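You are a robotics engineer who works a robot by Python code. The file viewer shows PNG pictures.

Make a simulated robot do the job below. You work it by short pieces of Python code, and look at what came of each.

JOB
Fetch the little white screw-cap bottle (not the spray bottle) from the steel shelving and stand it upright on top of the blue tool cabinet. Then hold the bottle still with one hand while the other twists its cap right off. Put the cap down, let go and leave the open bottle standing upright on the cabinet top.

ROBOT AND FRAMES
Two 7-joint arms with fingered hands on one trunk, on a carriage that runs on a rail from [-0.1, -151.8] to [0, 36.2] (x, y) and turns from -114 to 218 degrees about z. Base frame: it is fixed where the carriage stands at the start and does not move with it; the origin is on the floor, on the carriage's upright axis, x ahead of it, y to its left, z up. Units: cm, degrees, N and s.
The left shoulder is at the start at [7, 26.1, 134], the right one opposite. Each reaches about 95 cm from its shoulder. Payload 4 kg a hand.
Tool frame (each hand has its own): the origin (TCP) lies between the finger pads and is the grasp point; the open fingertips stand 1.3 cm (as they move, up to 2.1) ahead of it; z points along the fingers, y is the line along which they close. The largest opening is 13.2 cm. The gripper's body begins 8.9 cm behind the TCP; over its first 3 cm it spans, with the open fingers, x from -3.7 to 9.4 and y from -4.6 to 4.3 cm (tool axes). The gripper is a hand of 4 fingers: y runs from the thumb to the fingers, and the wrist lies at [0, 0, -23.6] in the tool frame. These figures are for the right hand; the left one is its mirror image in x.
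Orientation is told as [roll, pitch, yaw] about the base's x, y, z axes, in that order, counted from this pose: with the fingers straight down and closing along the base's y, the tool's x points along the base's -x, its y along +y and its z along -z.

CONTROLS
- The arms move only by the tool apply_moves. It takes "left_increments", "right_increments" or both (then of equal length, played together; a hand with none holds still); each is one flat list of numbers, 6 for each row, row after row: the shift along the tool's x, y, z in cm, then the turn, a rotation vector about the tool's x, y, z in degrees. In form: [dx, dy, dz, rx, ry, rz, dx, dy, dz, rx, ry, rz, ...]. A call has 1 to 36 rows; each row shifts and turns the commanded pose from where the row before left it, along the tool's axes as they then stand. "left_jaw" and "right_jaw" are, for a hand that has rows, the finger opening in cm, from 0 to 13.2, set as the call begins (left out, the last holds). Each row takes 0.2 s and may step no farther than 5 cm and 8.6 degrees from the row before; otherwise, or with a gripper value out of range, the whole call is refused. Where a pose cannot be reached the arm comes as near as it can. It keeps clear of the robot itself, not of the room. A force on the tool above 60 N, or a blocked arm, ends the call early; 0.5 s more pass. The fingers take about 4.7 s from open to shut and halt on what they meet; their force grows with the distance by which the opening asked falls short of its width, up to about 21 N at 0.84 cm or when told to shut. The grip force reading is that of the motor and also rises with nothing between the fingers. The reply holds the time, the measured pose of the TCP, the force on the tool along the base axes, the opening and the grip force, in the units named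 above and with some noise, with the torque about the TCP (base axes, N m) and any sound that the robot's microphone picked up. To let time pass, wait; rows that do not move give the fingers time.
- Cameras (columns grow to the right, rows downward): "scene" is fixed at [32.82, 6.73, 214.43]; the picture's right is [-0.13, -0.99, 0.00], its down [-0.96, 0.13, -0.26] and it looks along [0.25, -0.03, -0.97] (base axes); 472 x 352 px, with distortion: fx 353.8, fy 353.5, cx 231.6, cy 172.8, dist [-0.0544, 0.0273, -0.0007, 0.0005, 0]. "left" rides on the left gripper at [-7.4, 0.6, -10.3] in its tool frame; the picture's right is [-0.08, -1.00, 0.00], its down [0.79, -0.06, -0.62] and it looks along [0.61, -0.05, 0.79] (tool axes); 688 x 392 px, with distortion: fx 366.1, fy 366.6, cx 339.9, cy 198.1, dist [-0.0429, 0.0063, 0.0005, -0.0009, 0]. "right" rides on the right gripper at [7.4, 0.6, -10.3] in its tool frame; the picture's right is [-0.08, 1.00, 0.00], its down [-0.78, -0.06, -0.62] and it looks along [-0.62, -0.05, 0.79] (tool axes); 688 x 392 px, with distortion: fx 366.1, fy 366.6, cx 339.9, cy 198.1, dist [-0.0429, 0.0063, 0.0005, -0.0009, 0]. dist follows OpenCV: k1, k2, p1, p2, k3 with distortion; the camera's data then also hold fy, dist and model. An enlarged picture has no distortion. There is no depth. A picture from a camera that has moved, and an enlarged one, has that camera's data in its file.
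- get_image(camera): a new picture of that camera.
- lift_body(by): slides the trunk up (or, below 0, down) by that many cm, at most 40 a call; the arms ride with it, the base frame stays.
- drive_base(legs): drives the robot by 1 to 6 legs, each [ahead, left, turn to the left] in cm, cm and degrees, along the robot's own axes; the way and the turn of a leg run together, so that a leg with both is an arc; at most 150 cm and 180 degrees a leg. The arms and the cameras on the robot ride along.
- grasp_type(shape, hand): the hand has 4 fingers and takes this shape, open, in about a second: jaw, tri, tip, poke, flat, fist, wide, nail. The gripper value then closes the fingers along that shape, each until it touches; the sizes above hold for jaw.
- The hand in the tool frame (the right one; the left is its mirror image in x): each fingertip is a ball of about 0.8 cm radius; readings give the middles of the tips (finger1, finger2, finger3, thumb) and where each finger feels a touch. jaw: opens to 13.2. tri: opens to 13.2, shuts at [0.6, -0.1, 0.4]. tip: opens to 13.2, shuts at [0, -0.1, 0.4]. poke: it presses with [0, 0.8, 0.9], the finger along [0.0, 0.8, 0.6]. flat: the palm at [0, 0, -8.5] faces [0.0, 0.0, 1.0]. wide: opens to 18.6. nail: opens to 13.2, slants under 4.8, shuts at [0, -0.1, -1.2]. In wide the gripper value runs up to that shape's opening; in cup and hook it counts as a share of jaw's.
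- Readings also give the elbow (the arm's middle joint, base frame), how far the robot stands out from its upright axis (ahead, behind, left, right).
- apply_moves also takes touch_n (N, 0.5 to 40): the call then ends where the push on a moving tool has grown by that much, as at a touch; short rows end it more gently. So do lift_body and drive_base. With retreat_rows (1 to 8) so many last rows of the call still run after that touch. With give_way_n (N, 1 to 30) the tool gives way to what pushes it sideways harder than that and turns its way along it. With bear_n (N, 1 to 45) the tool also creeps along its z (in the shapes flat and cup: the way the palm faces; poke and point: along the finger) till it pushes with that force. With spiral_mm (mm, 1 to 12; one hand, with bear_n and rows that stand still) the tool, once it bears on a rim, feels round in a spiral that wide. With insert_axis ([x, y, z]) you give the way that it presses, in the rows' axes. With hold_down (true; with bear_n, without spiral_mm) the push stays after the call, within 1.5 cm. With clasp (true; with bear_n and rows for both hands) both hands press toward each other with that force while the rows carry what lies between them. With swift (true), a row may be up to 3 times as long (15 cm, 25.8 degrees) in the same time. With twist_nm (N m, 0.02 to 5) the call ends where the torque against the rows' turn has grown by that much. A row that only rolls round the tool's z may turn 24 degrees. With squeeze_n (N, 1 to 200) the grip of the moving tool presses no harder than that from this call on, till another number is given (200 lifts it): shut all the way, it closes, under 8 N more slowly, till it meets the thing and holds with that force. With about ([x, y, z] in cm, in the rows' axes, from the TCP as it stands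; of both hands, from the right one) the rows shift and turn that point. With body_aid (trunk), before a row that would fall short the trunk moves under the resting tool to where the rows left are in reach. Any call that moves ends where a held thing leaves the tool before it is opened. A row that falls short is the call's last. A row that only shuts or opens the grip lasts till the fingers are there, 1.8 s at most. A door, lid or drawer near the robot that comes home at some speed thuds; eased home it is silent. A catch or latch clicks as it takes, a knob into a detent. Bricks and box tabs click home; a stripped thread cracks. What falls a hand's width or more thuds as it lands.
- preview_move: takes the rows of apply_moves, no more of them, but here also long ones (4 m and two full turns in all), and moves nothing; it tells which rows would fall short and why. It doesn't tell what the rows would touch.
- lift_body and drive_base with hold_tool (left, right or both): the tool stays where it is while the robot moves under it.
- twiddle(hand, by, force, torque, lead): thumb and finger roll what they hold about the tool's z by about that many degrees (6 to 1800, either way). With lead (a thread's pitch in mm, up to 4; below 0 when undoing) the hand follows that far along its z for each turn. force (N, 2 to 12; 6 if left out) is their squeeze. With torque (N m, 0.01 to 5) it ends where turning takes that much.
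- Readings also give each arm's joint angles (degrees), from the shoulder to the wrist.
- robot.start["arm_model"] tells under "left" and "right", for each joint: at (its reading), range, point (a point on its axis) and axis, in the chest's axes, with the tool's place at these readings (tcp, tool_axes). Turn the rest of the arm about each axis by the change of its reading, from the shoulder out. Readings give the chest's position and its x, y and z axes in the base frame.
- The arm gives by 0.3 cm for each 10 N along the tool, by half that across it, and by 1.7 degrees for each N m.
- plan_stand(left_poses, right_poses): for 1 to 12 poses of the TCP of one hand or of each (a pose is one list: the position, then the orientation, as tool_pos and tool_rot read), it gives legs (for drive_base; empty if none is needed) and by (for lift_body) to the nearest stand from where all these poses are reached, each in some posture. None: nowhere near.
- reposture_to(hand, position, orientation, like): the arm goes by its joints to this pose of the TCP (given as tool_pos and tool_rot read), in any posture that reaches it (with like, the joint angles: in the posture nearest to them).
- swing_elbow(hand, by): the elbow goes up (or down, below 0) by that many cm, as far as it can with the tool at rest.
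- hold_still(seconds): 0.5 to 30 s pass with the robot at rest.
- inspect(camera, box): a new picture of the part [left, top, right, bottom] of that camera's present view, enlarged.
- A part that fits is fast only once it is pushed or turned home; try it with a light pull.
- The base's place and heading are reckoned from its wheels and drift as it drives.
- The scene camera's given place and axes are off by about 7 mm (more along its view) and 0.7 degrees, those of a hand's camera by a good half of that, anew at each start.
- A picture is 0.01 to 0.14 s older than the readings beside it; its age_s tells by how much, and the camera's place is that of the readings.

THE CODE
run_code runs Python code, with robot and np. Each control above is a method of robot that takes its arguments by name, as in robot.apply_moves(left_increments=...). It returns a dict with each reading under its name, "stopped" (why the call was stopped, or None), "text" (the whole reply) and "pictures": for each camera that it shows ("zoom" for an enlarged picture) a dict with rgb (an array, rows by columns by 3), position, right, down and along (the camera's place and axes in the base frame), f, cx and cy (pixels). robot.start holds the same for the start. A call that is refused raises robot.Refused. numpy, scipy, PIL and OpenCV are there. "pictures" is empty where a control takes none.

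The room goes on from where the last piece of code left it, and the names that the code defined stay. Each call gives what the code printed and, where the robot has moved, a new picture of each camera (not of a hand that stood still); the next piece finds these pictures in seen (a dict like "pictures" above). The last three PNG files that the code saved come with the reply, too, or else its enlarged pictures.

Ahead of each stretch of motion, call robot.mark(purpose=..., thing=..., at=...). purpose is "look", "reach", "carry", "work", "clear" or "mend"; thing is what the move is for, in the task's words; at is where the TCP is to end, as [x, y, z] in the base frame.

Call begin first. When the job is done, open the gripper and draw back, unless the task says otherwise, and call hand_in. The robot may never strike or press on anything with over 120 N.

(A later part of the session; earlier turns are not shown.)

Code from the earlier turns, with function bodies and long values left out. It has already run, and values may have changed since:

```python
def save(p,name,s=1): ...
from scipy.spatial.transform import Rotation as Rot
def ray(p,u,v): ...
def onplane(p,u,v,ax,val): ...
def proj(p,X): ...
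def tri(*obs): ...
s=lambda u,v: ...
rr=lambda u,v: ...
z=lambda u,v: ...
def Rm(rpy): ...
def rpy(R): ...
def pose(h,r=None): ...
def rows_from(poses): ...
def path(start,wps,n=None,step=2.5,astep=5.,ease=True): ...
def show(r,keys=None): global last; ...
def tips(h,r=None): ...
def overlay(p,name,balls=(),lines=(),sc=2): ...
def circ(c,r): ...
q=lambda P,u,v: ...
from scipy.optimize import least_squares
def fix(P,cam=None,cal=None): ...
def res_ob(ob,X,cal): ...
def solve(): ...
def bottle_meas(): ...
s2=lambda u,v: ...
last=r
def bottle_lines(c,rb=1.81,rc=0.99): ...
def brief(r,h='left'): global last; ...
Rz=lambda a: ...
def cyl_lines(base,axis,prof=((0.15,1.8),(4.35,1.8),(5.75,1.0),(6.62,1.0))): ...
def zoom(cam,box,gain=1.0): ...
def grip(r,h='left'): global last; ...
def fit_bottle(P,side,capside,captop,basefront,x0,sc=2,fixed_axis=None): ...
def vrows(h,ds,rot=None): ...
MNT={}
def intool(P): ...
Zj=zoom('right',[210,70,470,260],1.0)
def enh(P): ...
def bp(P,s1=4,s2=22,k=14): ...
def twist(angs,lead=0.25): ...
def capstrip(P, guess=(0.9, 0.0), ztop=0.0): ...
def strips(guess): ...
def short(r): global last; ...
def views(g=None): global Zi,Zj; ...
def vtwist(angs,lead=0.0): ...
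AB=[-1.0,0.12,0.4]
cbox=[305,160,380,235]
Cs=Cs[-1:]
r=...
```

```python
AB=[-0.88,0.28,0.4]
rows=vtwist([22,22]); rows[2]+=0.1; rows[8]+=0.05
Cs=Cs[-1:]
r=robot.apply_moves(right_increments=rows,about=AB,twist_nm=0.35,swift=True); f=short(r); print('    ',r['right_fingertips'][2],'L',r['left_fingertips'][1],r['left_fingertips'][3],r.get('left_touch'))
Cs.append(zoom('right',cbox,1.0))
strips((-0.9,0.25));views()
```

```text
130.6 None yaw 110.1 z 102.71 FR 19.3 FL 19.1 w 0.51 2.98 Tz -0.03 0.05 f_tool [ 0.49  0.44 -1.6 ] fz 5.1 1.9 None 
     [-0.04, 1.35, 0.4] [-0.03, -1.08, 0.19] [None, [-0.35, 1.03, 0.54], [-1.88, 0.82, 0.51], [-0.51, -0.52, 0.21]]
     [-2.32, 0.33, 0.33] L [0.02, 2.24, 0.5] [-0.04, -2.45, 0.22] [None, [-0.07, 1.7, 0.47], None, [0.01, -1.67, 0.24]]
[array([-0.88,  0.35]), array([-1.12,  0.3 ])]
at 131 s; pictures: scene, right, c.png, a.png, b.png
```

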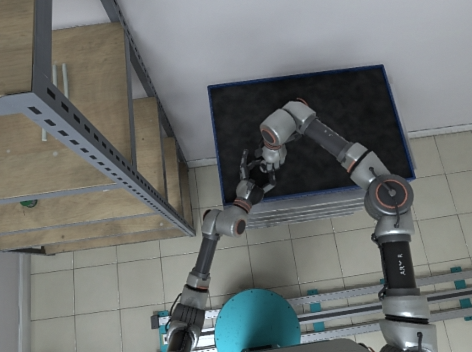

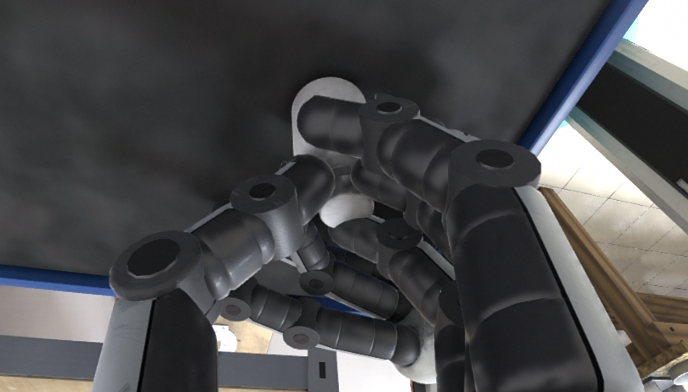

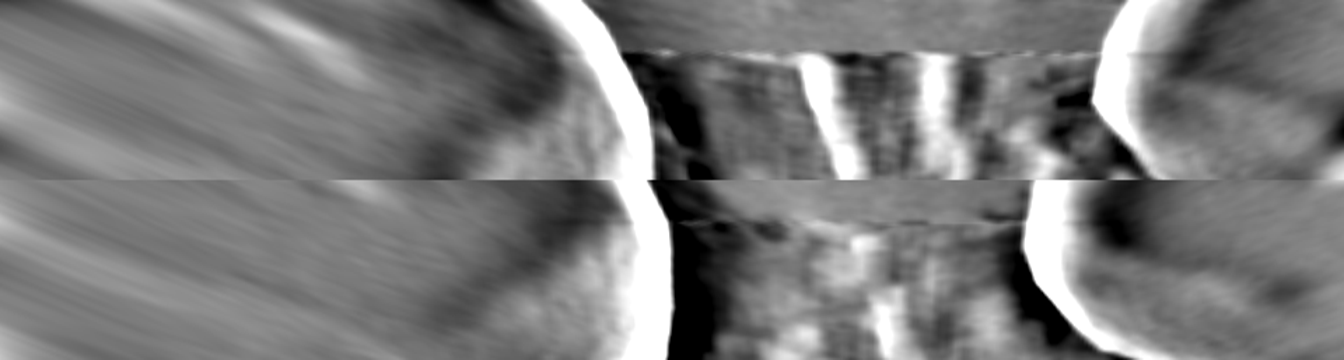

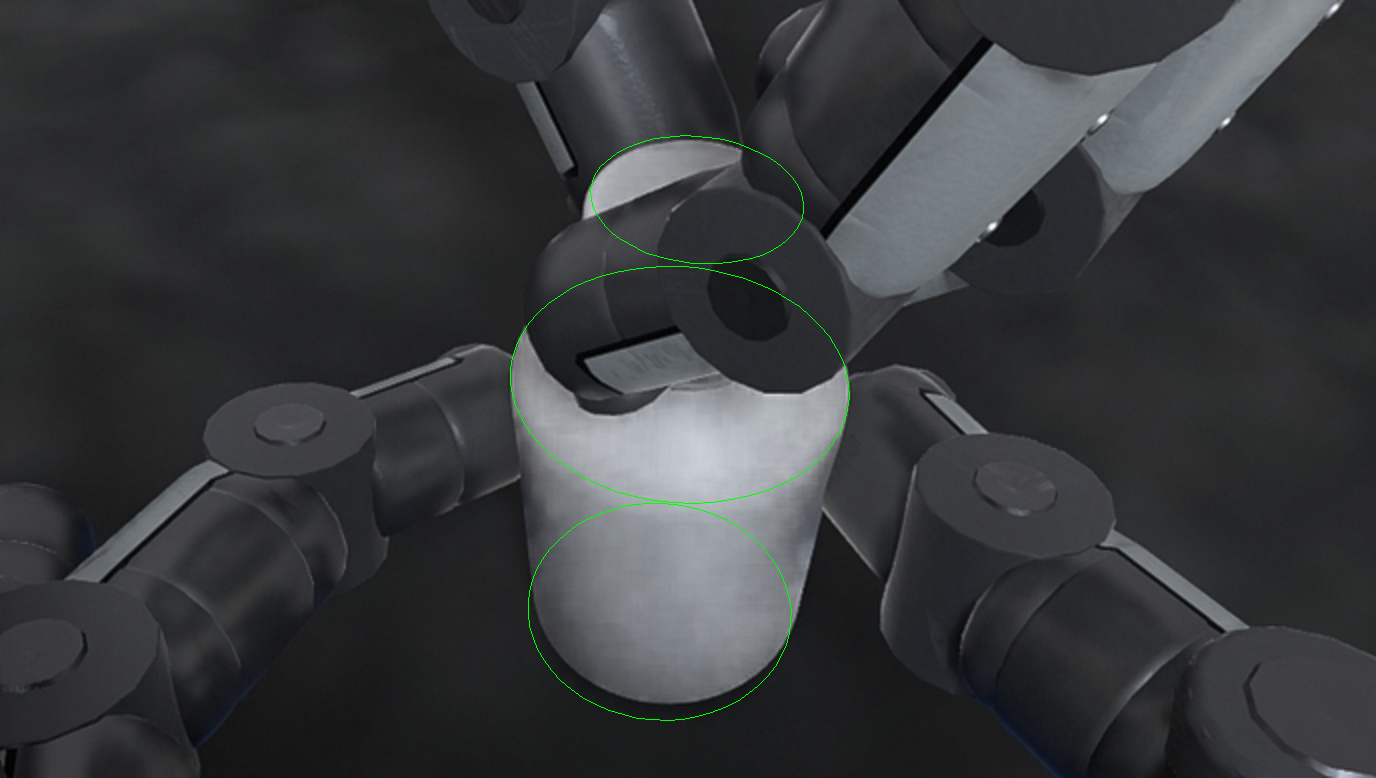

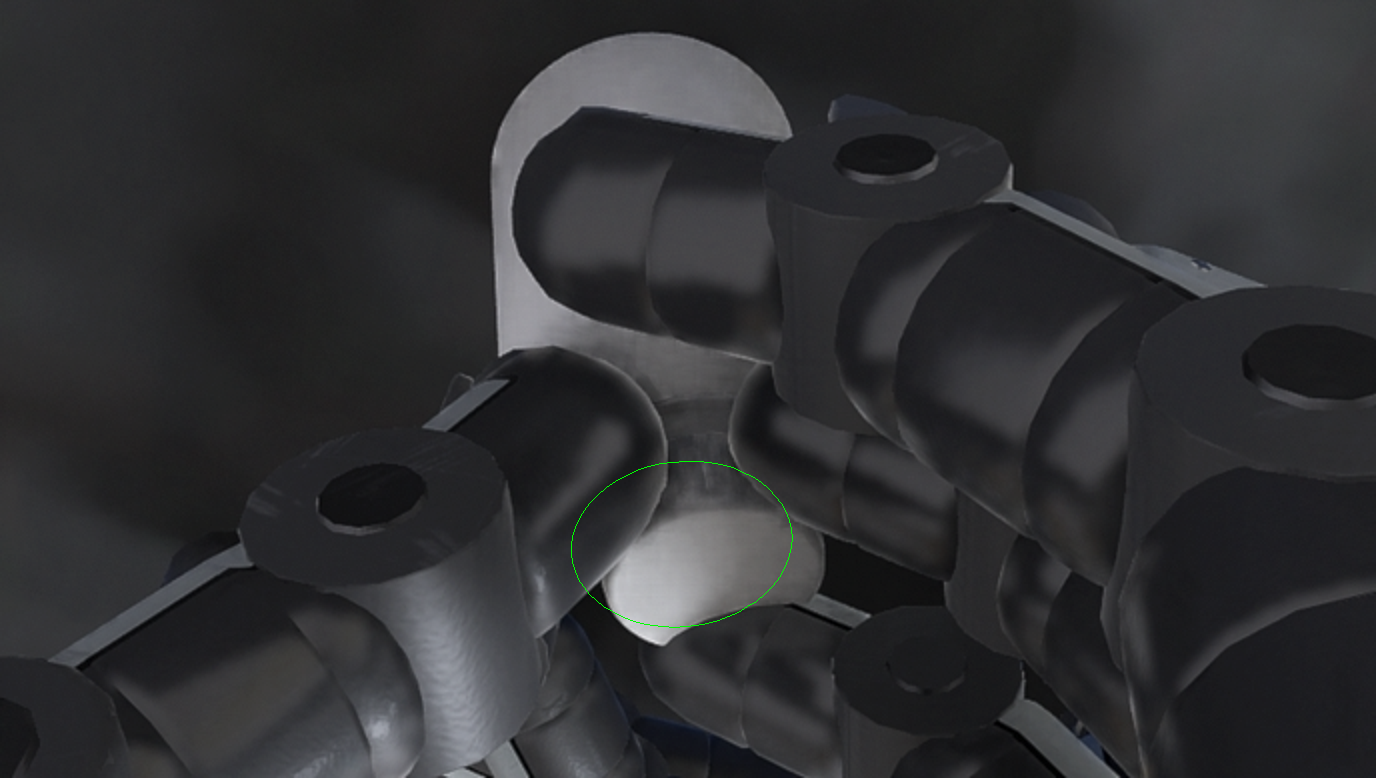

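```python
AB=[-0.95,0.3,0.4]
rows=vtwist([12,18,18,18,14],0.25); rows[2]-=0.08
r=robot.apply_moves(right_increments=rows,about=AB,twist_nm=0.35,swift=True); f=short(r); print('    ',r['right_fingertips'][2],'L',r['left_fingertips'][1],r['left_fingertips'][3],r.get('left_touch'))
views()
N1=zoom('left',[285,75,395,175],1.0); save(N1,'c.png',2)
```

```text
132.1 None yaw -170.1 z 102.74 FR 18.3 FL 19.0 w 0.51 2.98 Tz -0.05 0.08 f_tool [ 0.21  0.87 -2.  ] fz 4.6 0.5 None 
     [-0.04, 1.35, 0.4] [-0.03, -1.08, 0.19] [None, [-0.33, 0.99, 0.48], [-1.89, 0.82, 0.36], [-0.51, -0.45, 0.27]]
     [-2.32, 0.33, 0.33] L [0.02, 2.24, 0.5] [-0.04, -2.45, 0.22] [None, [-0.01, 1.72, 0.5], None, [0.05, -1.73, 0.33]]
at 132 s; pictures: scene, right, a.png, b.png, c.png
```

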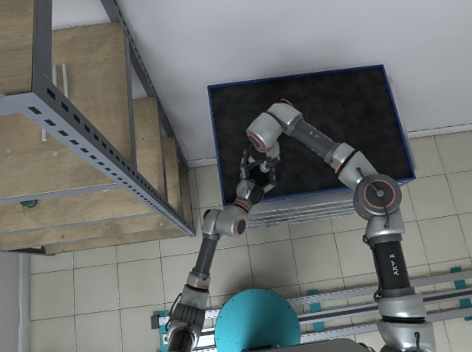

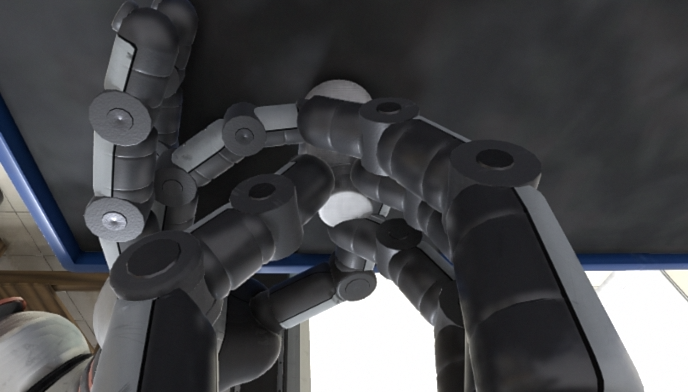

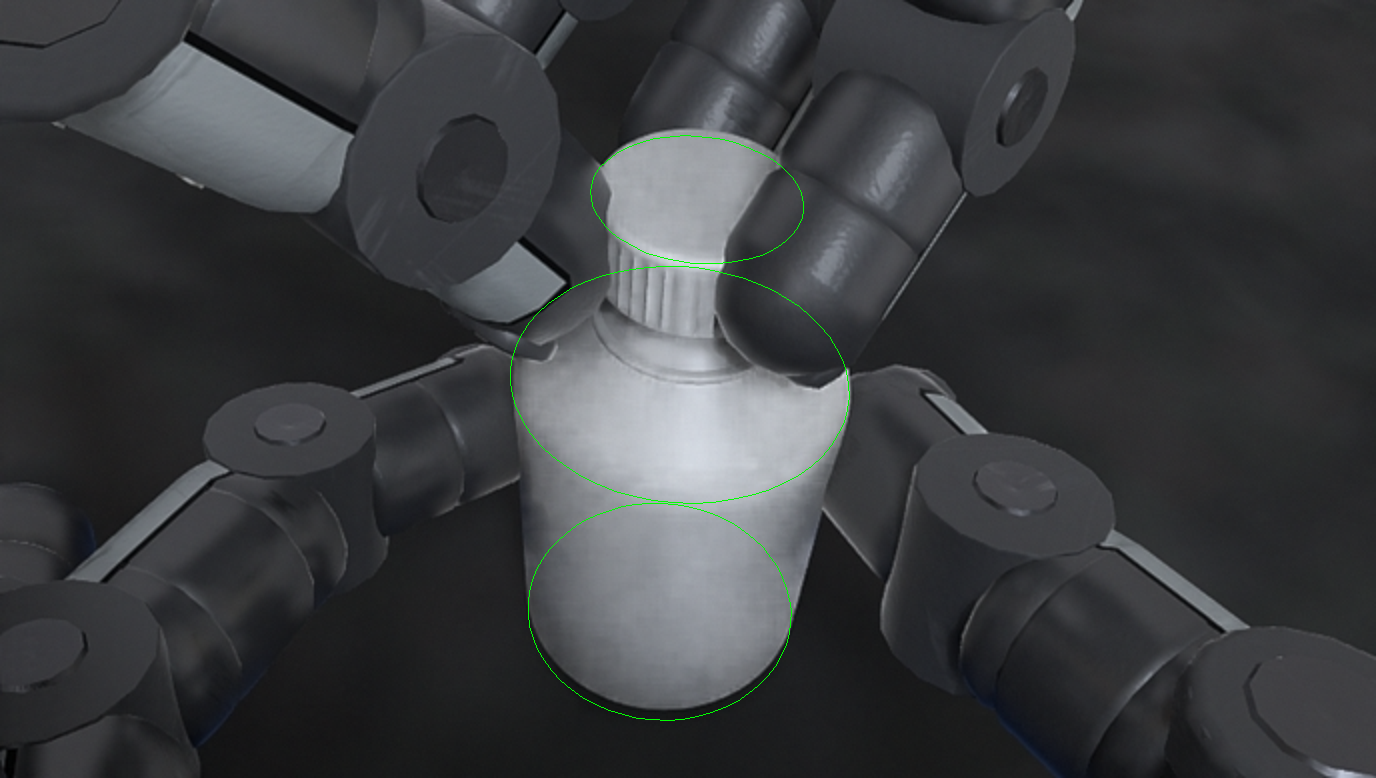

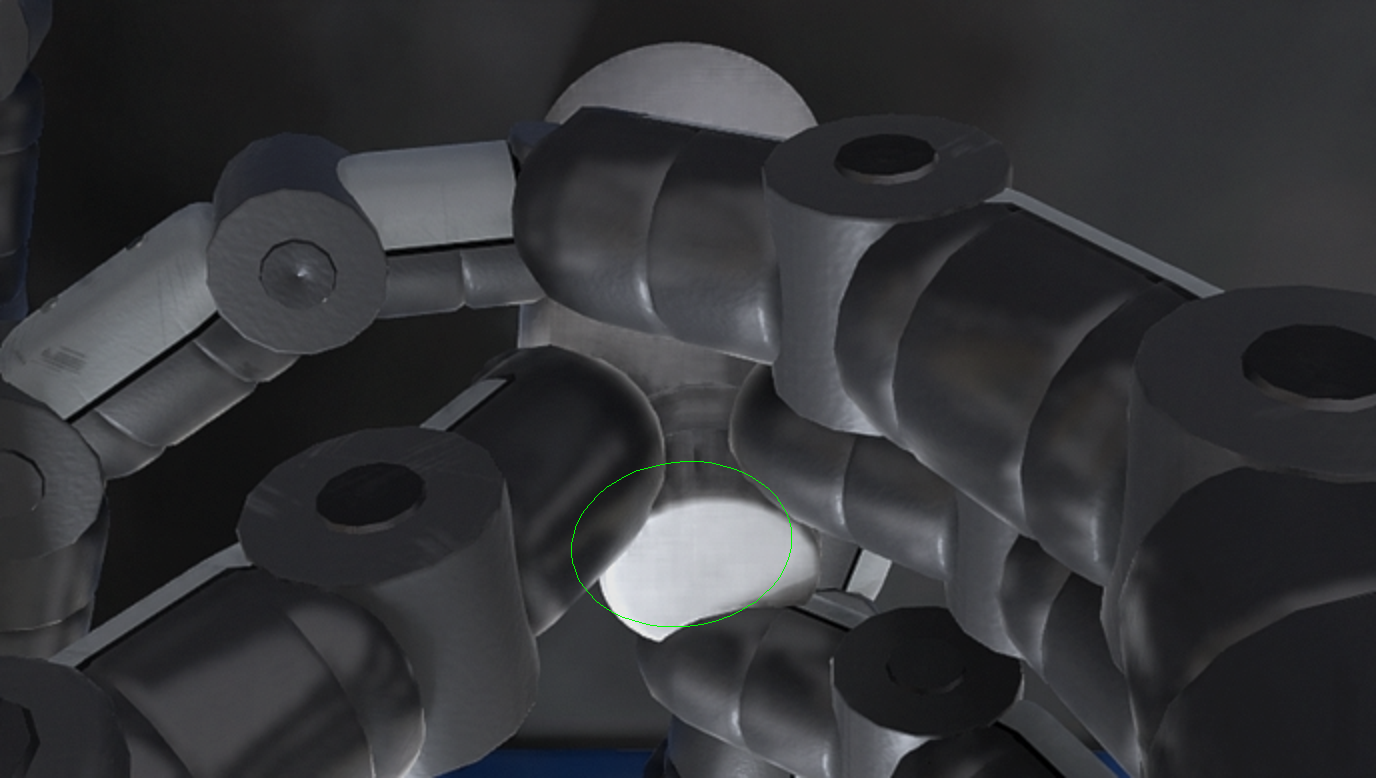

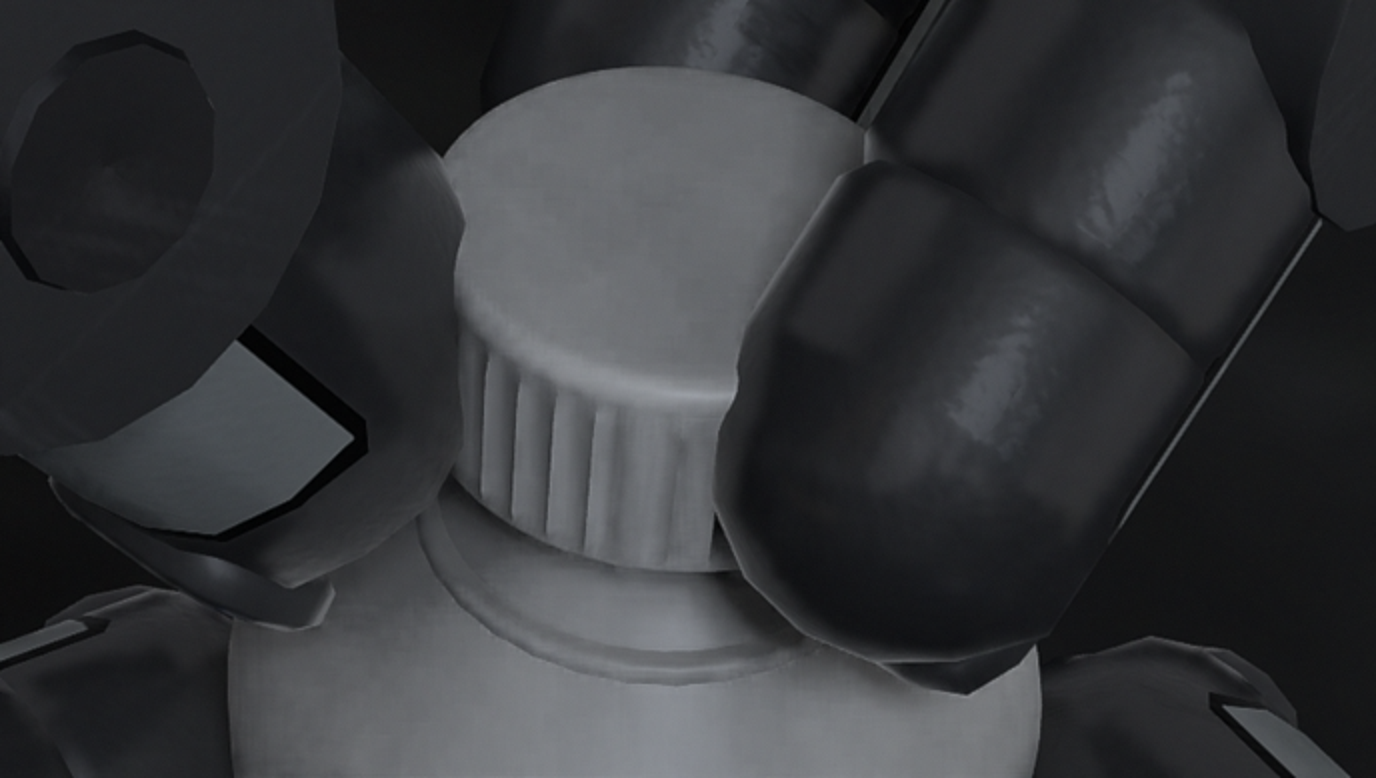

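```python
print(last["right joints allow a turn about the tool's z of"],last['right_joint angles'])
rows=vtwist([6]+[8.4]*10+[5],0.3); rows[2]-=0.05; rows[8]-=0.05
r=robot.apply_moves(right_increments=rows,about=AB,twist_nm=0.25,squeeze_n=13); f=short(r); print('    ',r['right_fingertips'][2],'L',r['left_fingertips'][1],r['left_fingertips'][3],r.get('left_touch'))
views()
N1=zoom('left',[285,65,395,175],1.0); save(N1,'c.png',2)
print(last["right joints allow a turn about the tool's z of"],last['right_joint angles'])
```

```text
[230.0, -110.0] [88.2, 8.7, -102.1, 48.5, -85.3, 84.7, -60.5]
135.1 None yaw -75.1 z 102.82 FR 9.4 FL 18.6 w 0.38 2.98 Tz -0.03 0.02 f_tool [-0.11  0.71 -0.64] fz 1.2 -0.2 None 
     [0.02, 1.33, 0.5] [0.0, -1.1, 0.29] [None, [-0.38, 0.89, 0.45], [-1.8, 0.97, 0.28], [-0.43, -0.37, 0.3]]
     [-2.31, 0.43, 0.39] L [0.02, 2.24, 0.5] [-0.04, -2.45, 0.22] [None, [0.03, 1.72, 0.49], None, [0.05, -1.72, 0.32]]
[310.0, -20.0] [89.9, 15.0, -102.7, 64.7, -90.4, 76.5, -144.5]
at 135 s; pictures: scene, right, a.png, b.png, c.png
```

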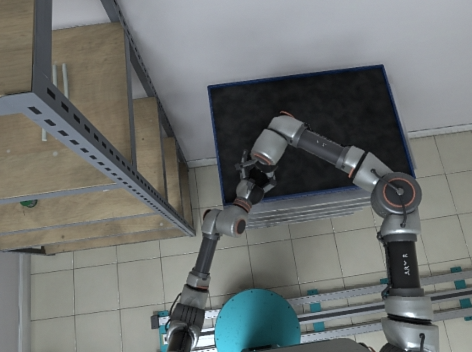

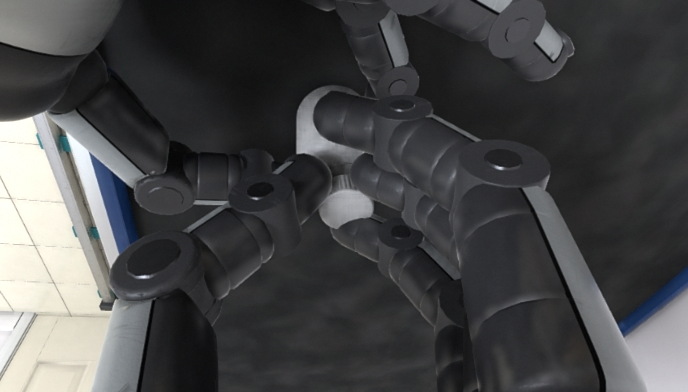

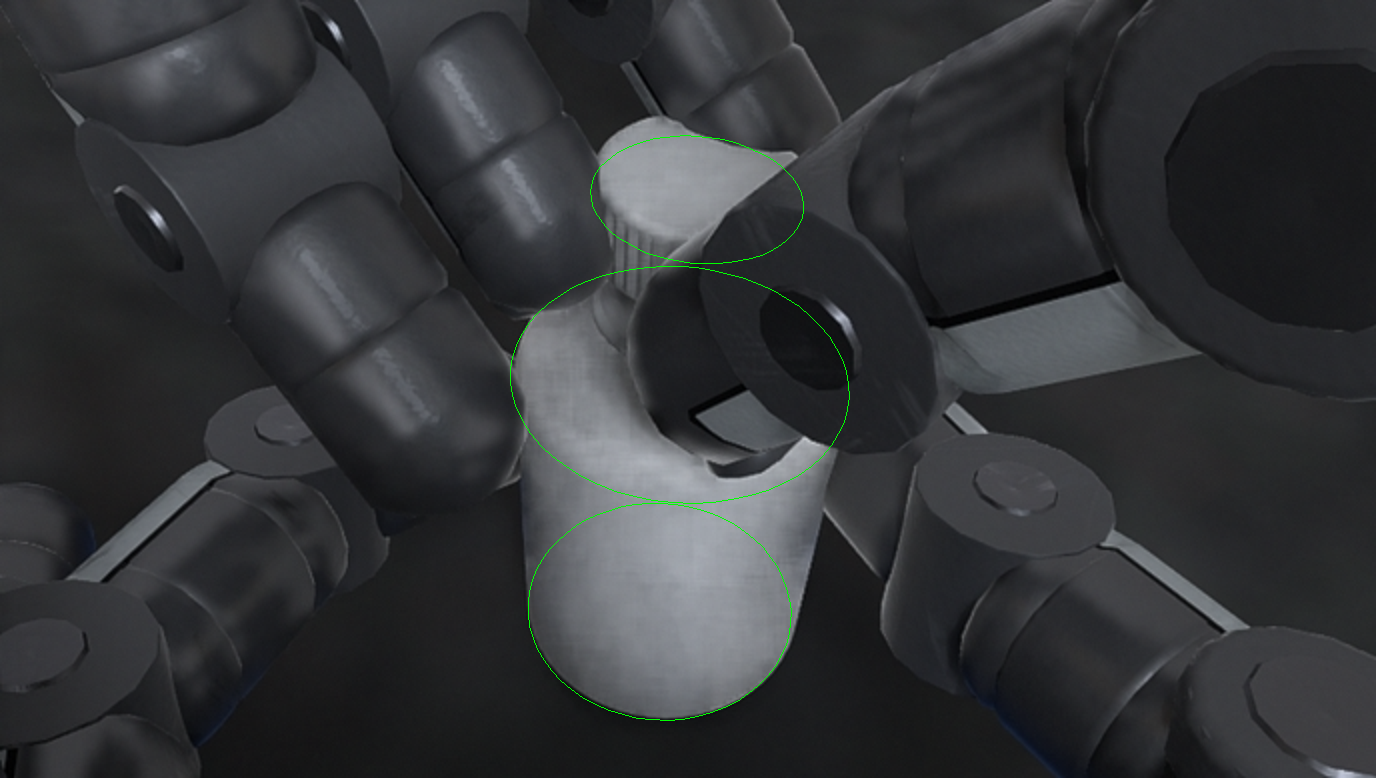

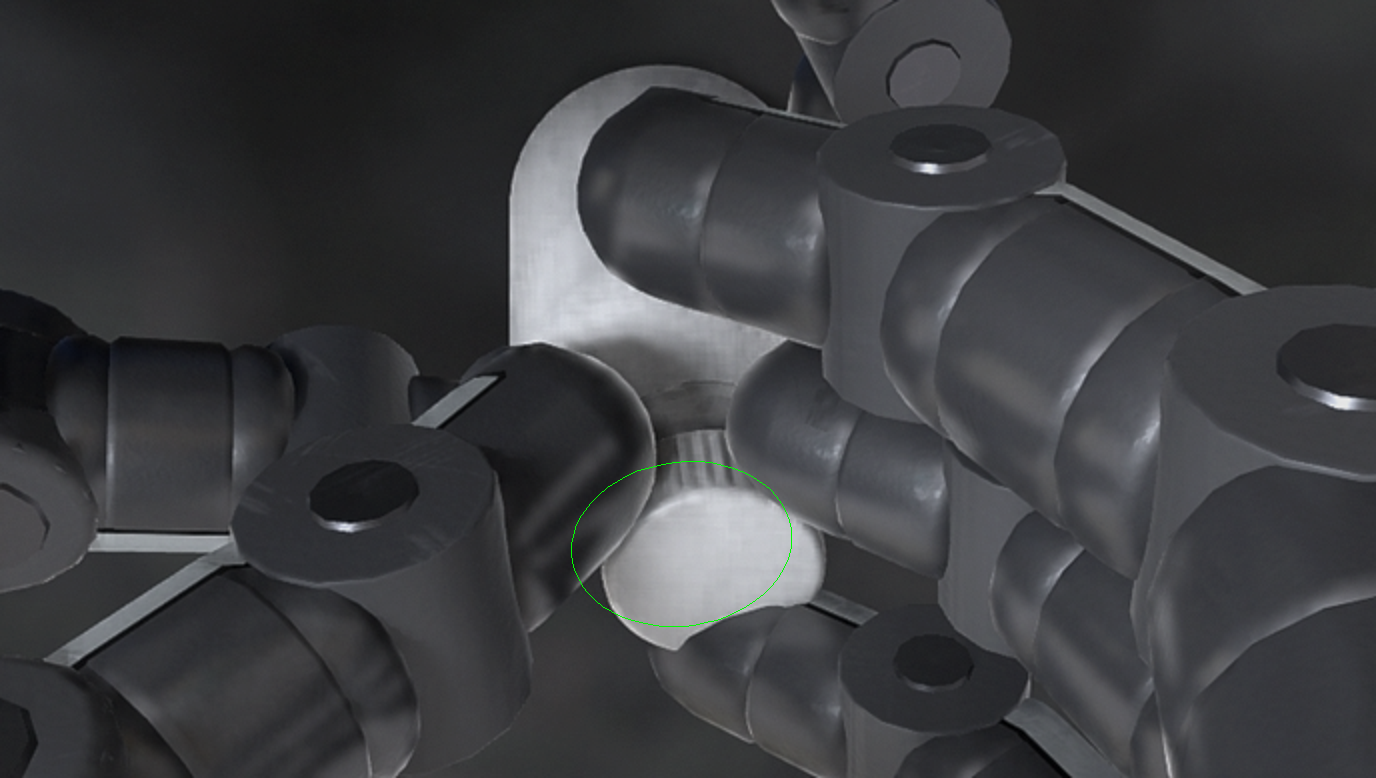

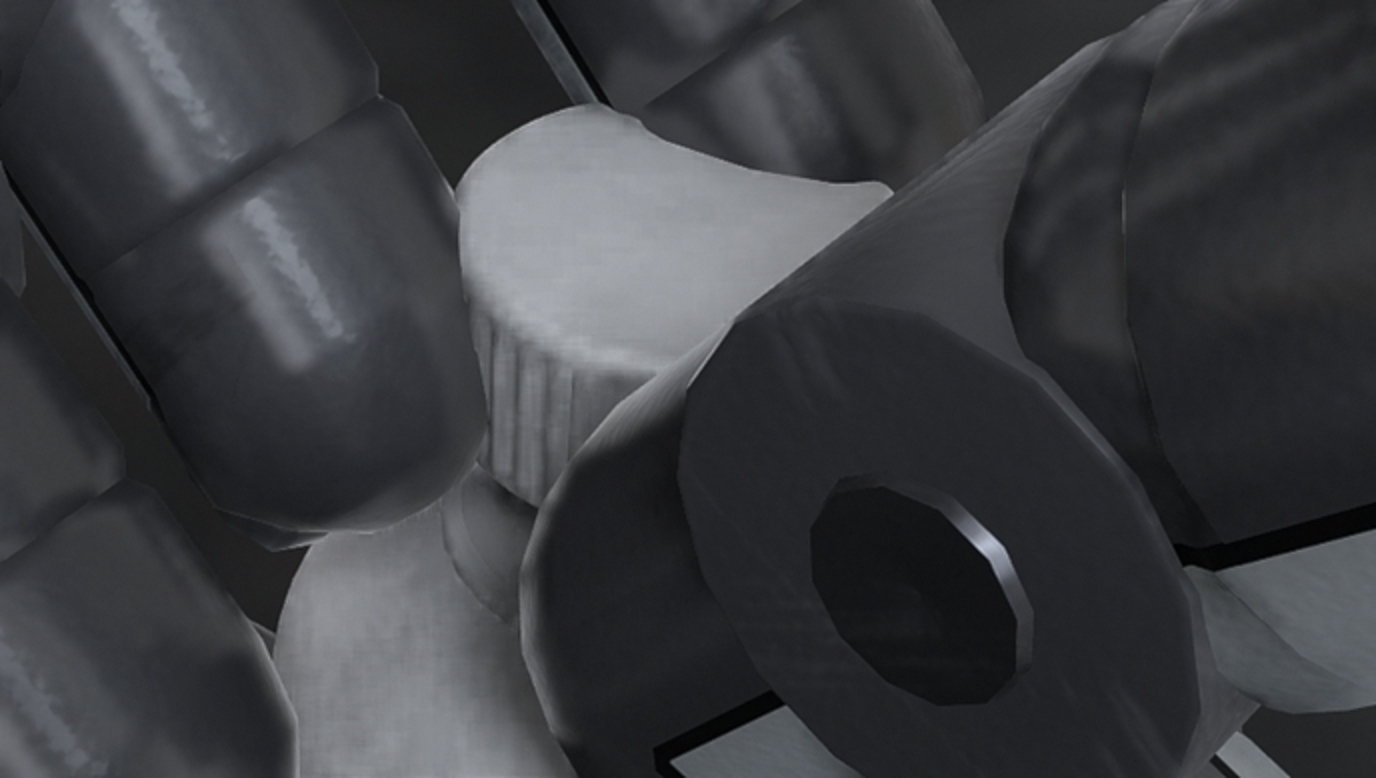

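```python
r=robot.apply_moves(right_increments=vrows('right',[0.1]*4),touch_n=3.0); f=short(r)
views()
```

```text
136.6 stopped in row 4 (right hand): the force on the tool changed by as much as was asked; the commanded pose now lies on the row's line, as far along as the tool got yaw -75.1 z 103.02 FR 12.6 FL 18.7 w 0.26 2.98 Tz 0.0 0.01 f_tool [-0.7   0.38  0.53] fz -0.4 0.5 None 
     [0.02, 1.33, 0.5] [-0.04, -0.99, 0.29] [None, [-0.38, 0.95, 0.53], [-1.89, 0.62, 0.44], [-0.44, -0.4, 0.28]]
at 137 s; pictures: scene, a.png, b.png
```

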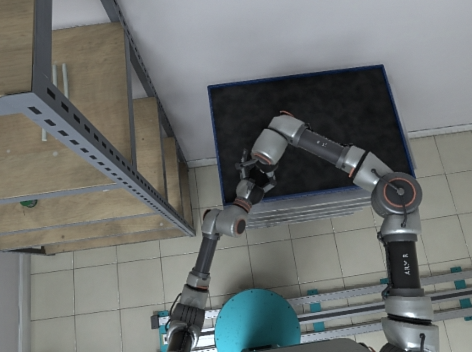

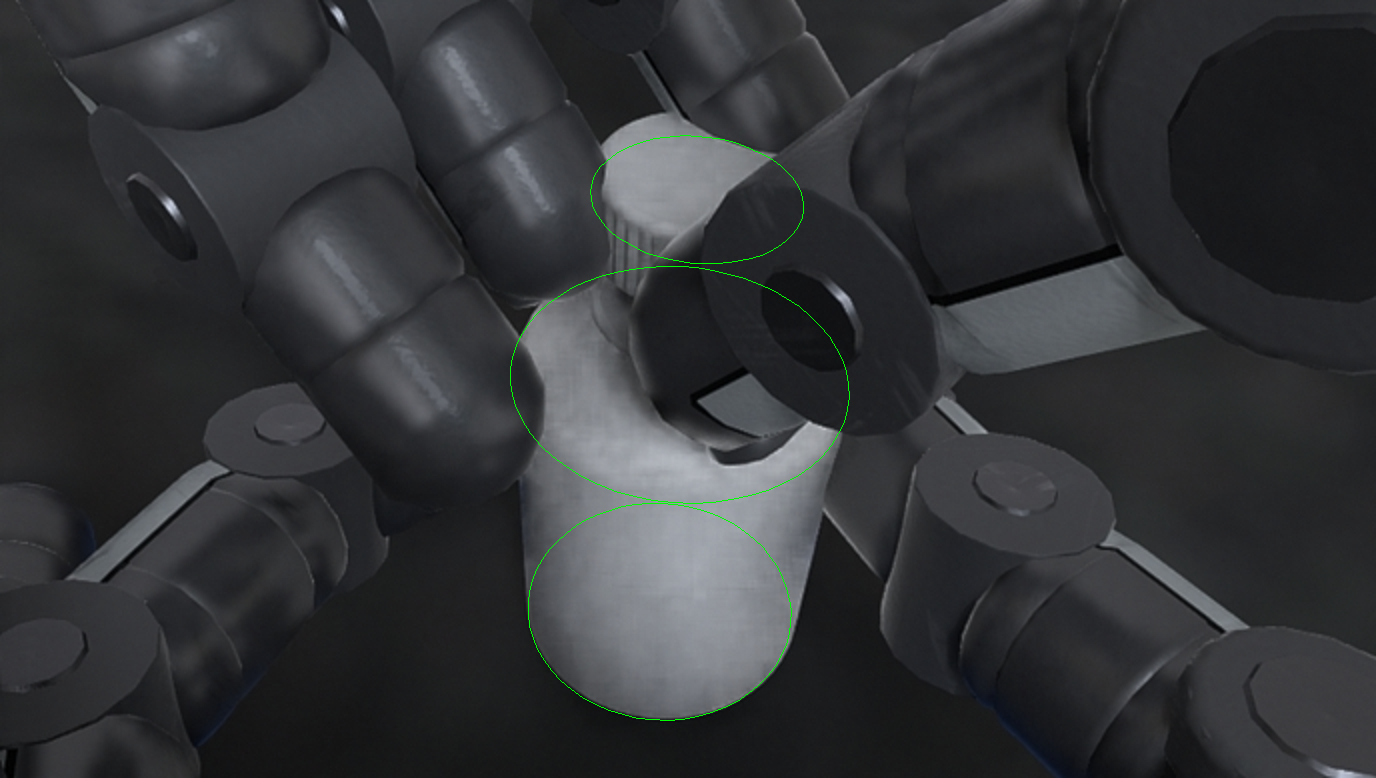

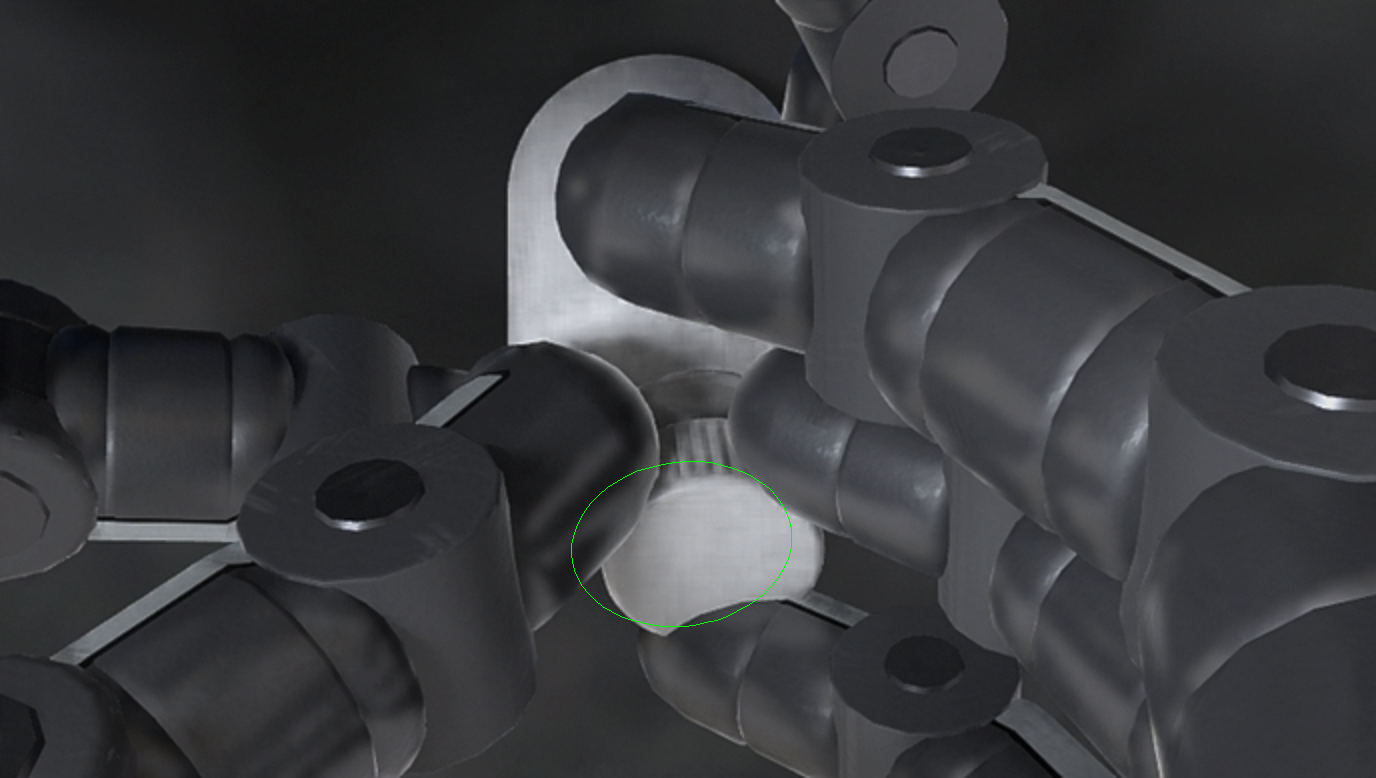

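```python
robot.mark(purpose='work',thing='bottle cap',at=[64.5,-8.2,102.8])
r=robot.apply_moves(left_increments=[0]*6*3,right_increments=[0]*6*3,left_jaw=0,right_jaw=3.0,squeeze_n=10); short(r)
p,R=pose('right')
CAP2=np.array([65.45,-8.03,102.85])
y0=285.; dy=np.array([10,18]+[22.5]*10+[15,7]); fr=np.cumsum(dy)/dy.sum()
g0=R.T@(CAP2-p); print(g0)
G=np.array([-0.9,0.05,-0.03])
ps=[(p,R)]
for y_,b_ in zip(y0-np.cumsum(dy),fr):
    Rk=Rm([0,0,y_])@Rot.from_rotvec(np.radians([-4,-3*(1-b_),0])).as_matrix()
    ps.append((CAP2-Rk@(g0+(G-g0)*b_),Rk))
rows=rows_from(ps)
pv=robot.preview_move(right_increments=rows); print(pv['text'][:100])
if pv['text'].startswith('every') and not r.get('right_touch'):
    r=robot.apply_moves(right_increments=rows,swift=True); grip(r); grip(r,'right')
views()
```

```text
138.4 None yaw -75.2 z 103.03 FR 0.1 FL 10.3 w 3.03 2.99 Tz -0.02 0.01 f_tool [-0.31 -0.13  0.51] fz -0.7 0.3 None 
     [-0.02, 2.34, 0.44] [0.01, -2.43, 0.28] None
[-1.18  0.32  0.28]
every row is in reach
right fingertips at the last pose, as now bent (base frame): [[61.8, -6.4, 102
141.7 None [64.98, -7.73, 99.71] [-0.7, -78.6, -36.4] w 2.99 F 9.6 
   tips [[-2.29, 7.68, 0.29], [-0.02, 2.27, 0.47], [2.28, 7.67, 0.47], [-0.04, -2.45, 0.22]] 
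   touch [None, [-0.02, 1.69, 0.54], None, [-0.08, -1.71, 0.42]] 
   force [-0.2, 0.4, -0.4] [0.03, -0.02, 0.0] None
141.7 None [64.43, -8.3, 102.85] [4.1, -0.2, 10.1] w 3.03 F 0.0 
   tips [[2.29, 2.32, 0.5], [-0.02, 2.34, 0.44], [-2.28, 2.27, 0.53], [0.01, -2.43, 0.28]] 
   touch None 
   force [-0.7, -1.0, -0.5] [-0.02, -0.06, 0.01] None
at 142 s; pictures: scene, right, a.png, b.png
```

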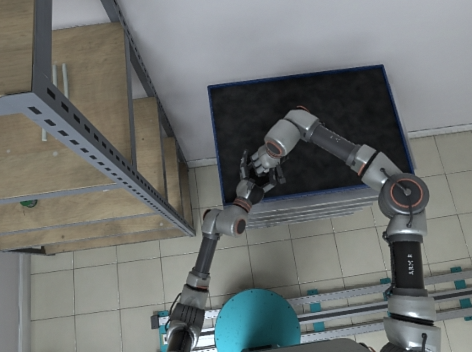

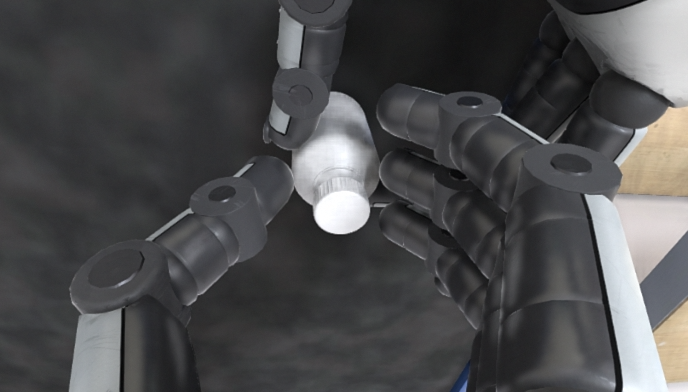

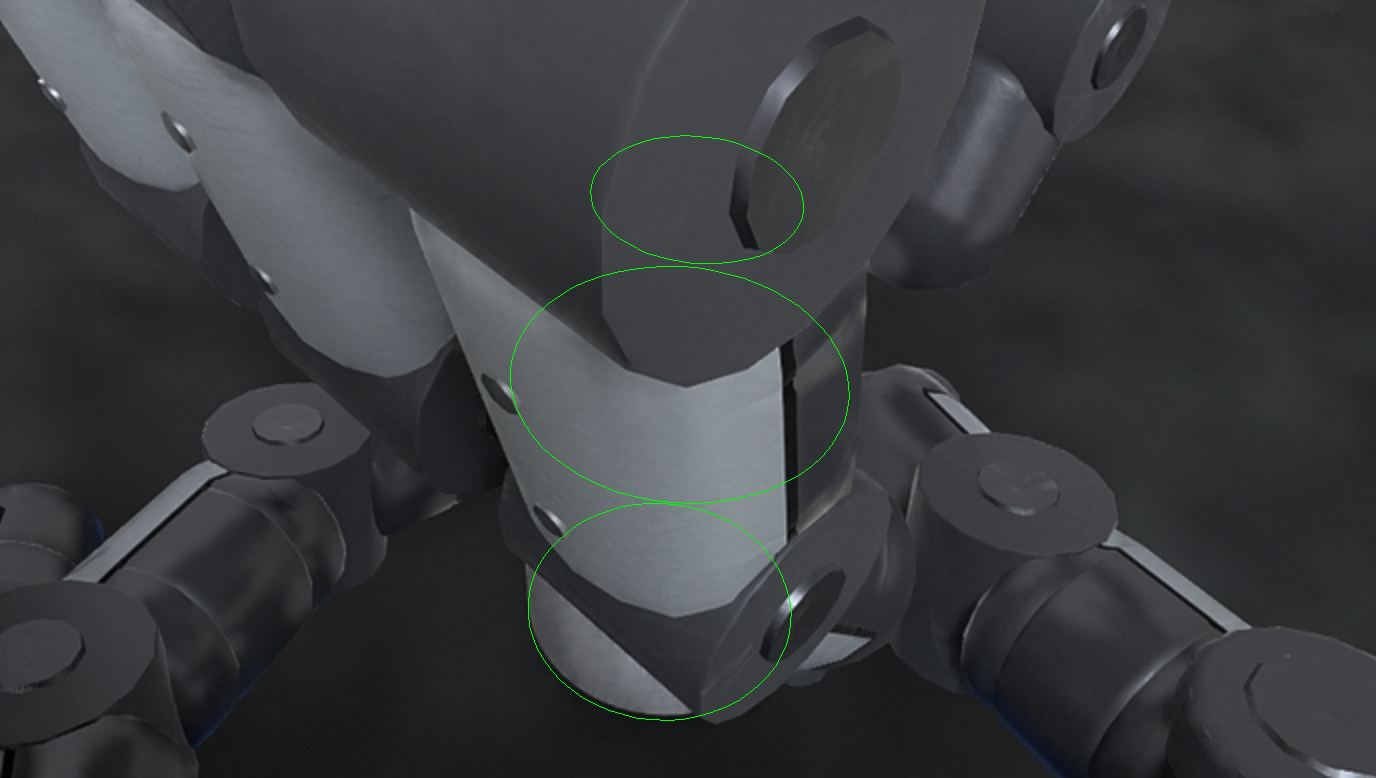

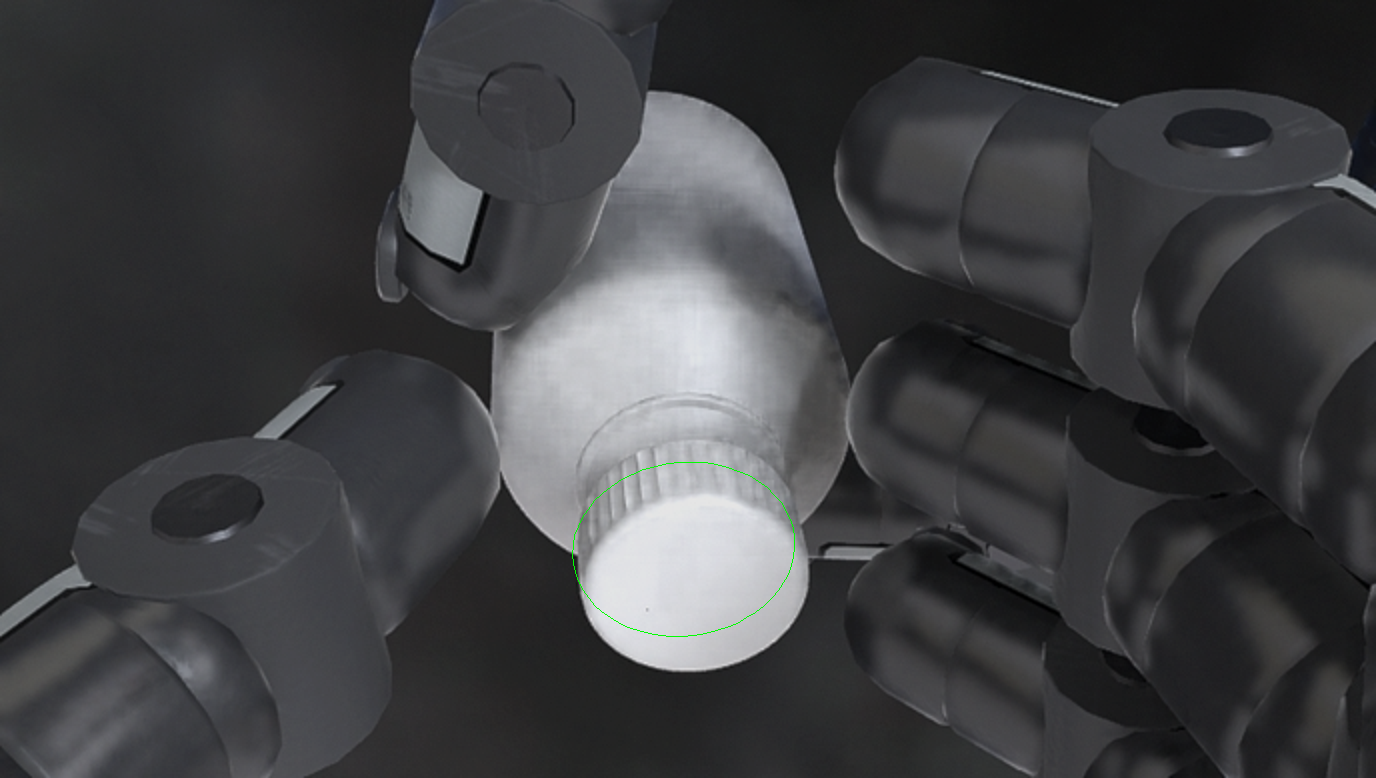

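```python
p,R=pose('right'); F=fix(intool(Zj)); u=R.T@np.array([0,0,1.]); print(Zj['position']-R@MNT['right'][0],p)
def fit_circle(F,ptsuv,rad,u,c0,fixh=None):
    rs=[ray(*q(F,*uv)) for uv in ptsuv]
    def f(c):
        out=[np.linalg.norm(o+d*((c-o)@u)/(d@u)-c)-rad for o,d in rs]
        if fixh is not None: out.append(10*(c@u-fixh))
        return out
    so=least_squares(f,np.array(c0,float)); return so.x,so.fun
ring,e=fit_circle(F,[(685,393),(577,475),(610,420),(760,418),(781,455)],1.0,u,[-1,0,1.4],fixh=101.4-p[2]); print('ring',ring,p+R@ring,e)
for hh in (102.8,102.9,103.0,103.1,None):
    c,e=fit_circle(F,[(688,671),(581,590),(809,575),(615,650),(775,642)],0.99,u,[-1,0,0],fixh=None if hh is None else hh-p[2]); print(hh,c,p+R@c,e)
```

```text
[ 64.4   -8.32 102.73] [ 64.43  -8.3  102.85]
ring [-1.19 -0.    1.46] [ 65.59  -7.99 101.4 ] [-0.    0.01 -0.01  0.01 -0.    0.  ]
102.8 [-1.43  0.11  0.06] [ 65.82  -7.94 102.8 ] [-0.01  0.05  0.05  0.01  0.01  0.  ]
102.9 [-1.34  0.12 -0.04] [ 65.72  -7.95 102.9 ] [-0.01  0.04  0.04  0.01  0.01  0.  ]
103.0 [-1.24  0.12 -0.14] [ 65.63  -7.97 103.  ] [-0.01  0.02  0.03  0.01  0.01  0.  ]
103.1 [-1.14  0.13 -0.24] [ 65.54  -7.99 103.1 ] [-0.    0.01  0.01  0.    0.    0.  ]
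None [-1.01  0.14 -0.37] [ 65.41  -8.01 103.23] [-0. -0. -0.  0.  0.]
at 142 s; pictures: none, as the robot has not moved
```

```python
r=robot.apply_moves(right_increments=[-0.3,0.05,-0.08,0,0,0]+[0]*6*7,right_jaw=0,squeeze_n=6); short(r); print(r['right_fingertips'][2])
if r.get('right_touch') and r['right_touch'][2] is not None and r['right_gripper_force']>2:
    AB=[-0.95,0.1,0.4]
    r=robot.apply_moves(right_increments=vtwist([8,14]+[16]*9+[10,4],0.3),about=AB,twist_nm=0.2,swift=True); short(r); print(r['right_fingertips'][2])
views()
N1=zoom('left',[285,65,395,175],1.0); save(N1,'c.png',2)
```

```text
143.5 None yaw 10.2 z 102.98 FR 2.8 FL 10.2 w 0.99 2.99 Tz 0.04 0.01 f_tool [ 0.29 -1.06 -0.13] fz -0.1 -0.2 None 
     [0.02, 1.52, 0.57] [-0.04, -1.55, 0.27] [None, [-0.27, 0.97, 0.46], None, [-0.22, -0.95, 0.42]]
[-2.3, 0.72, 0.39]
at 144 s; pictures: scene, right, a.png, b.png, c.png
```

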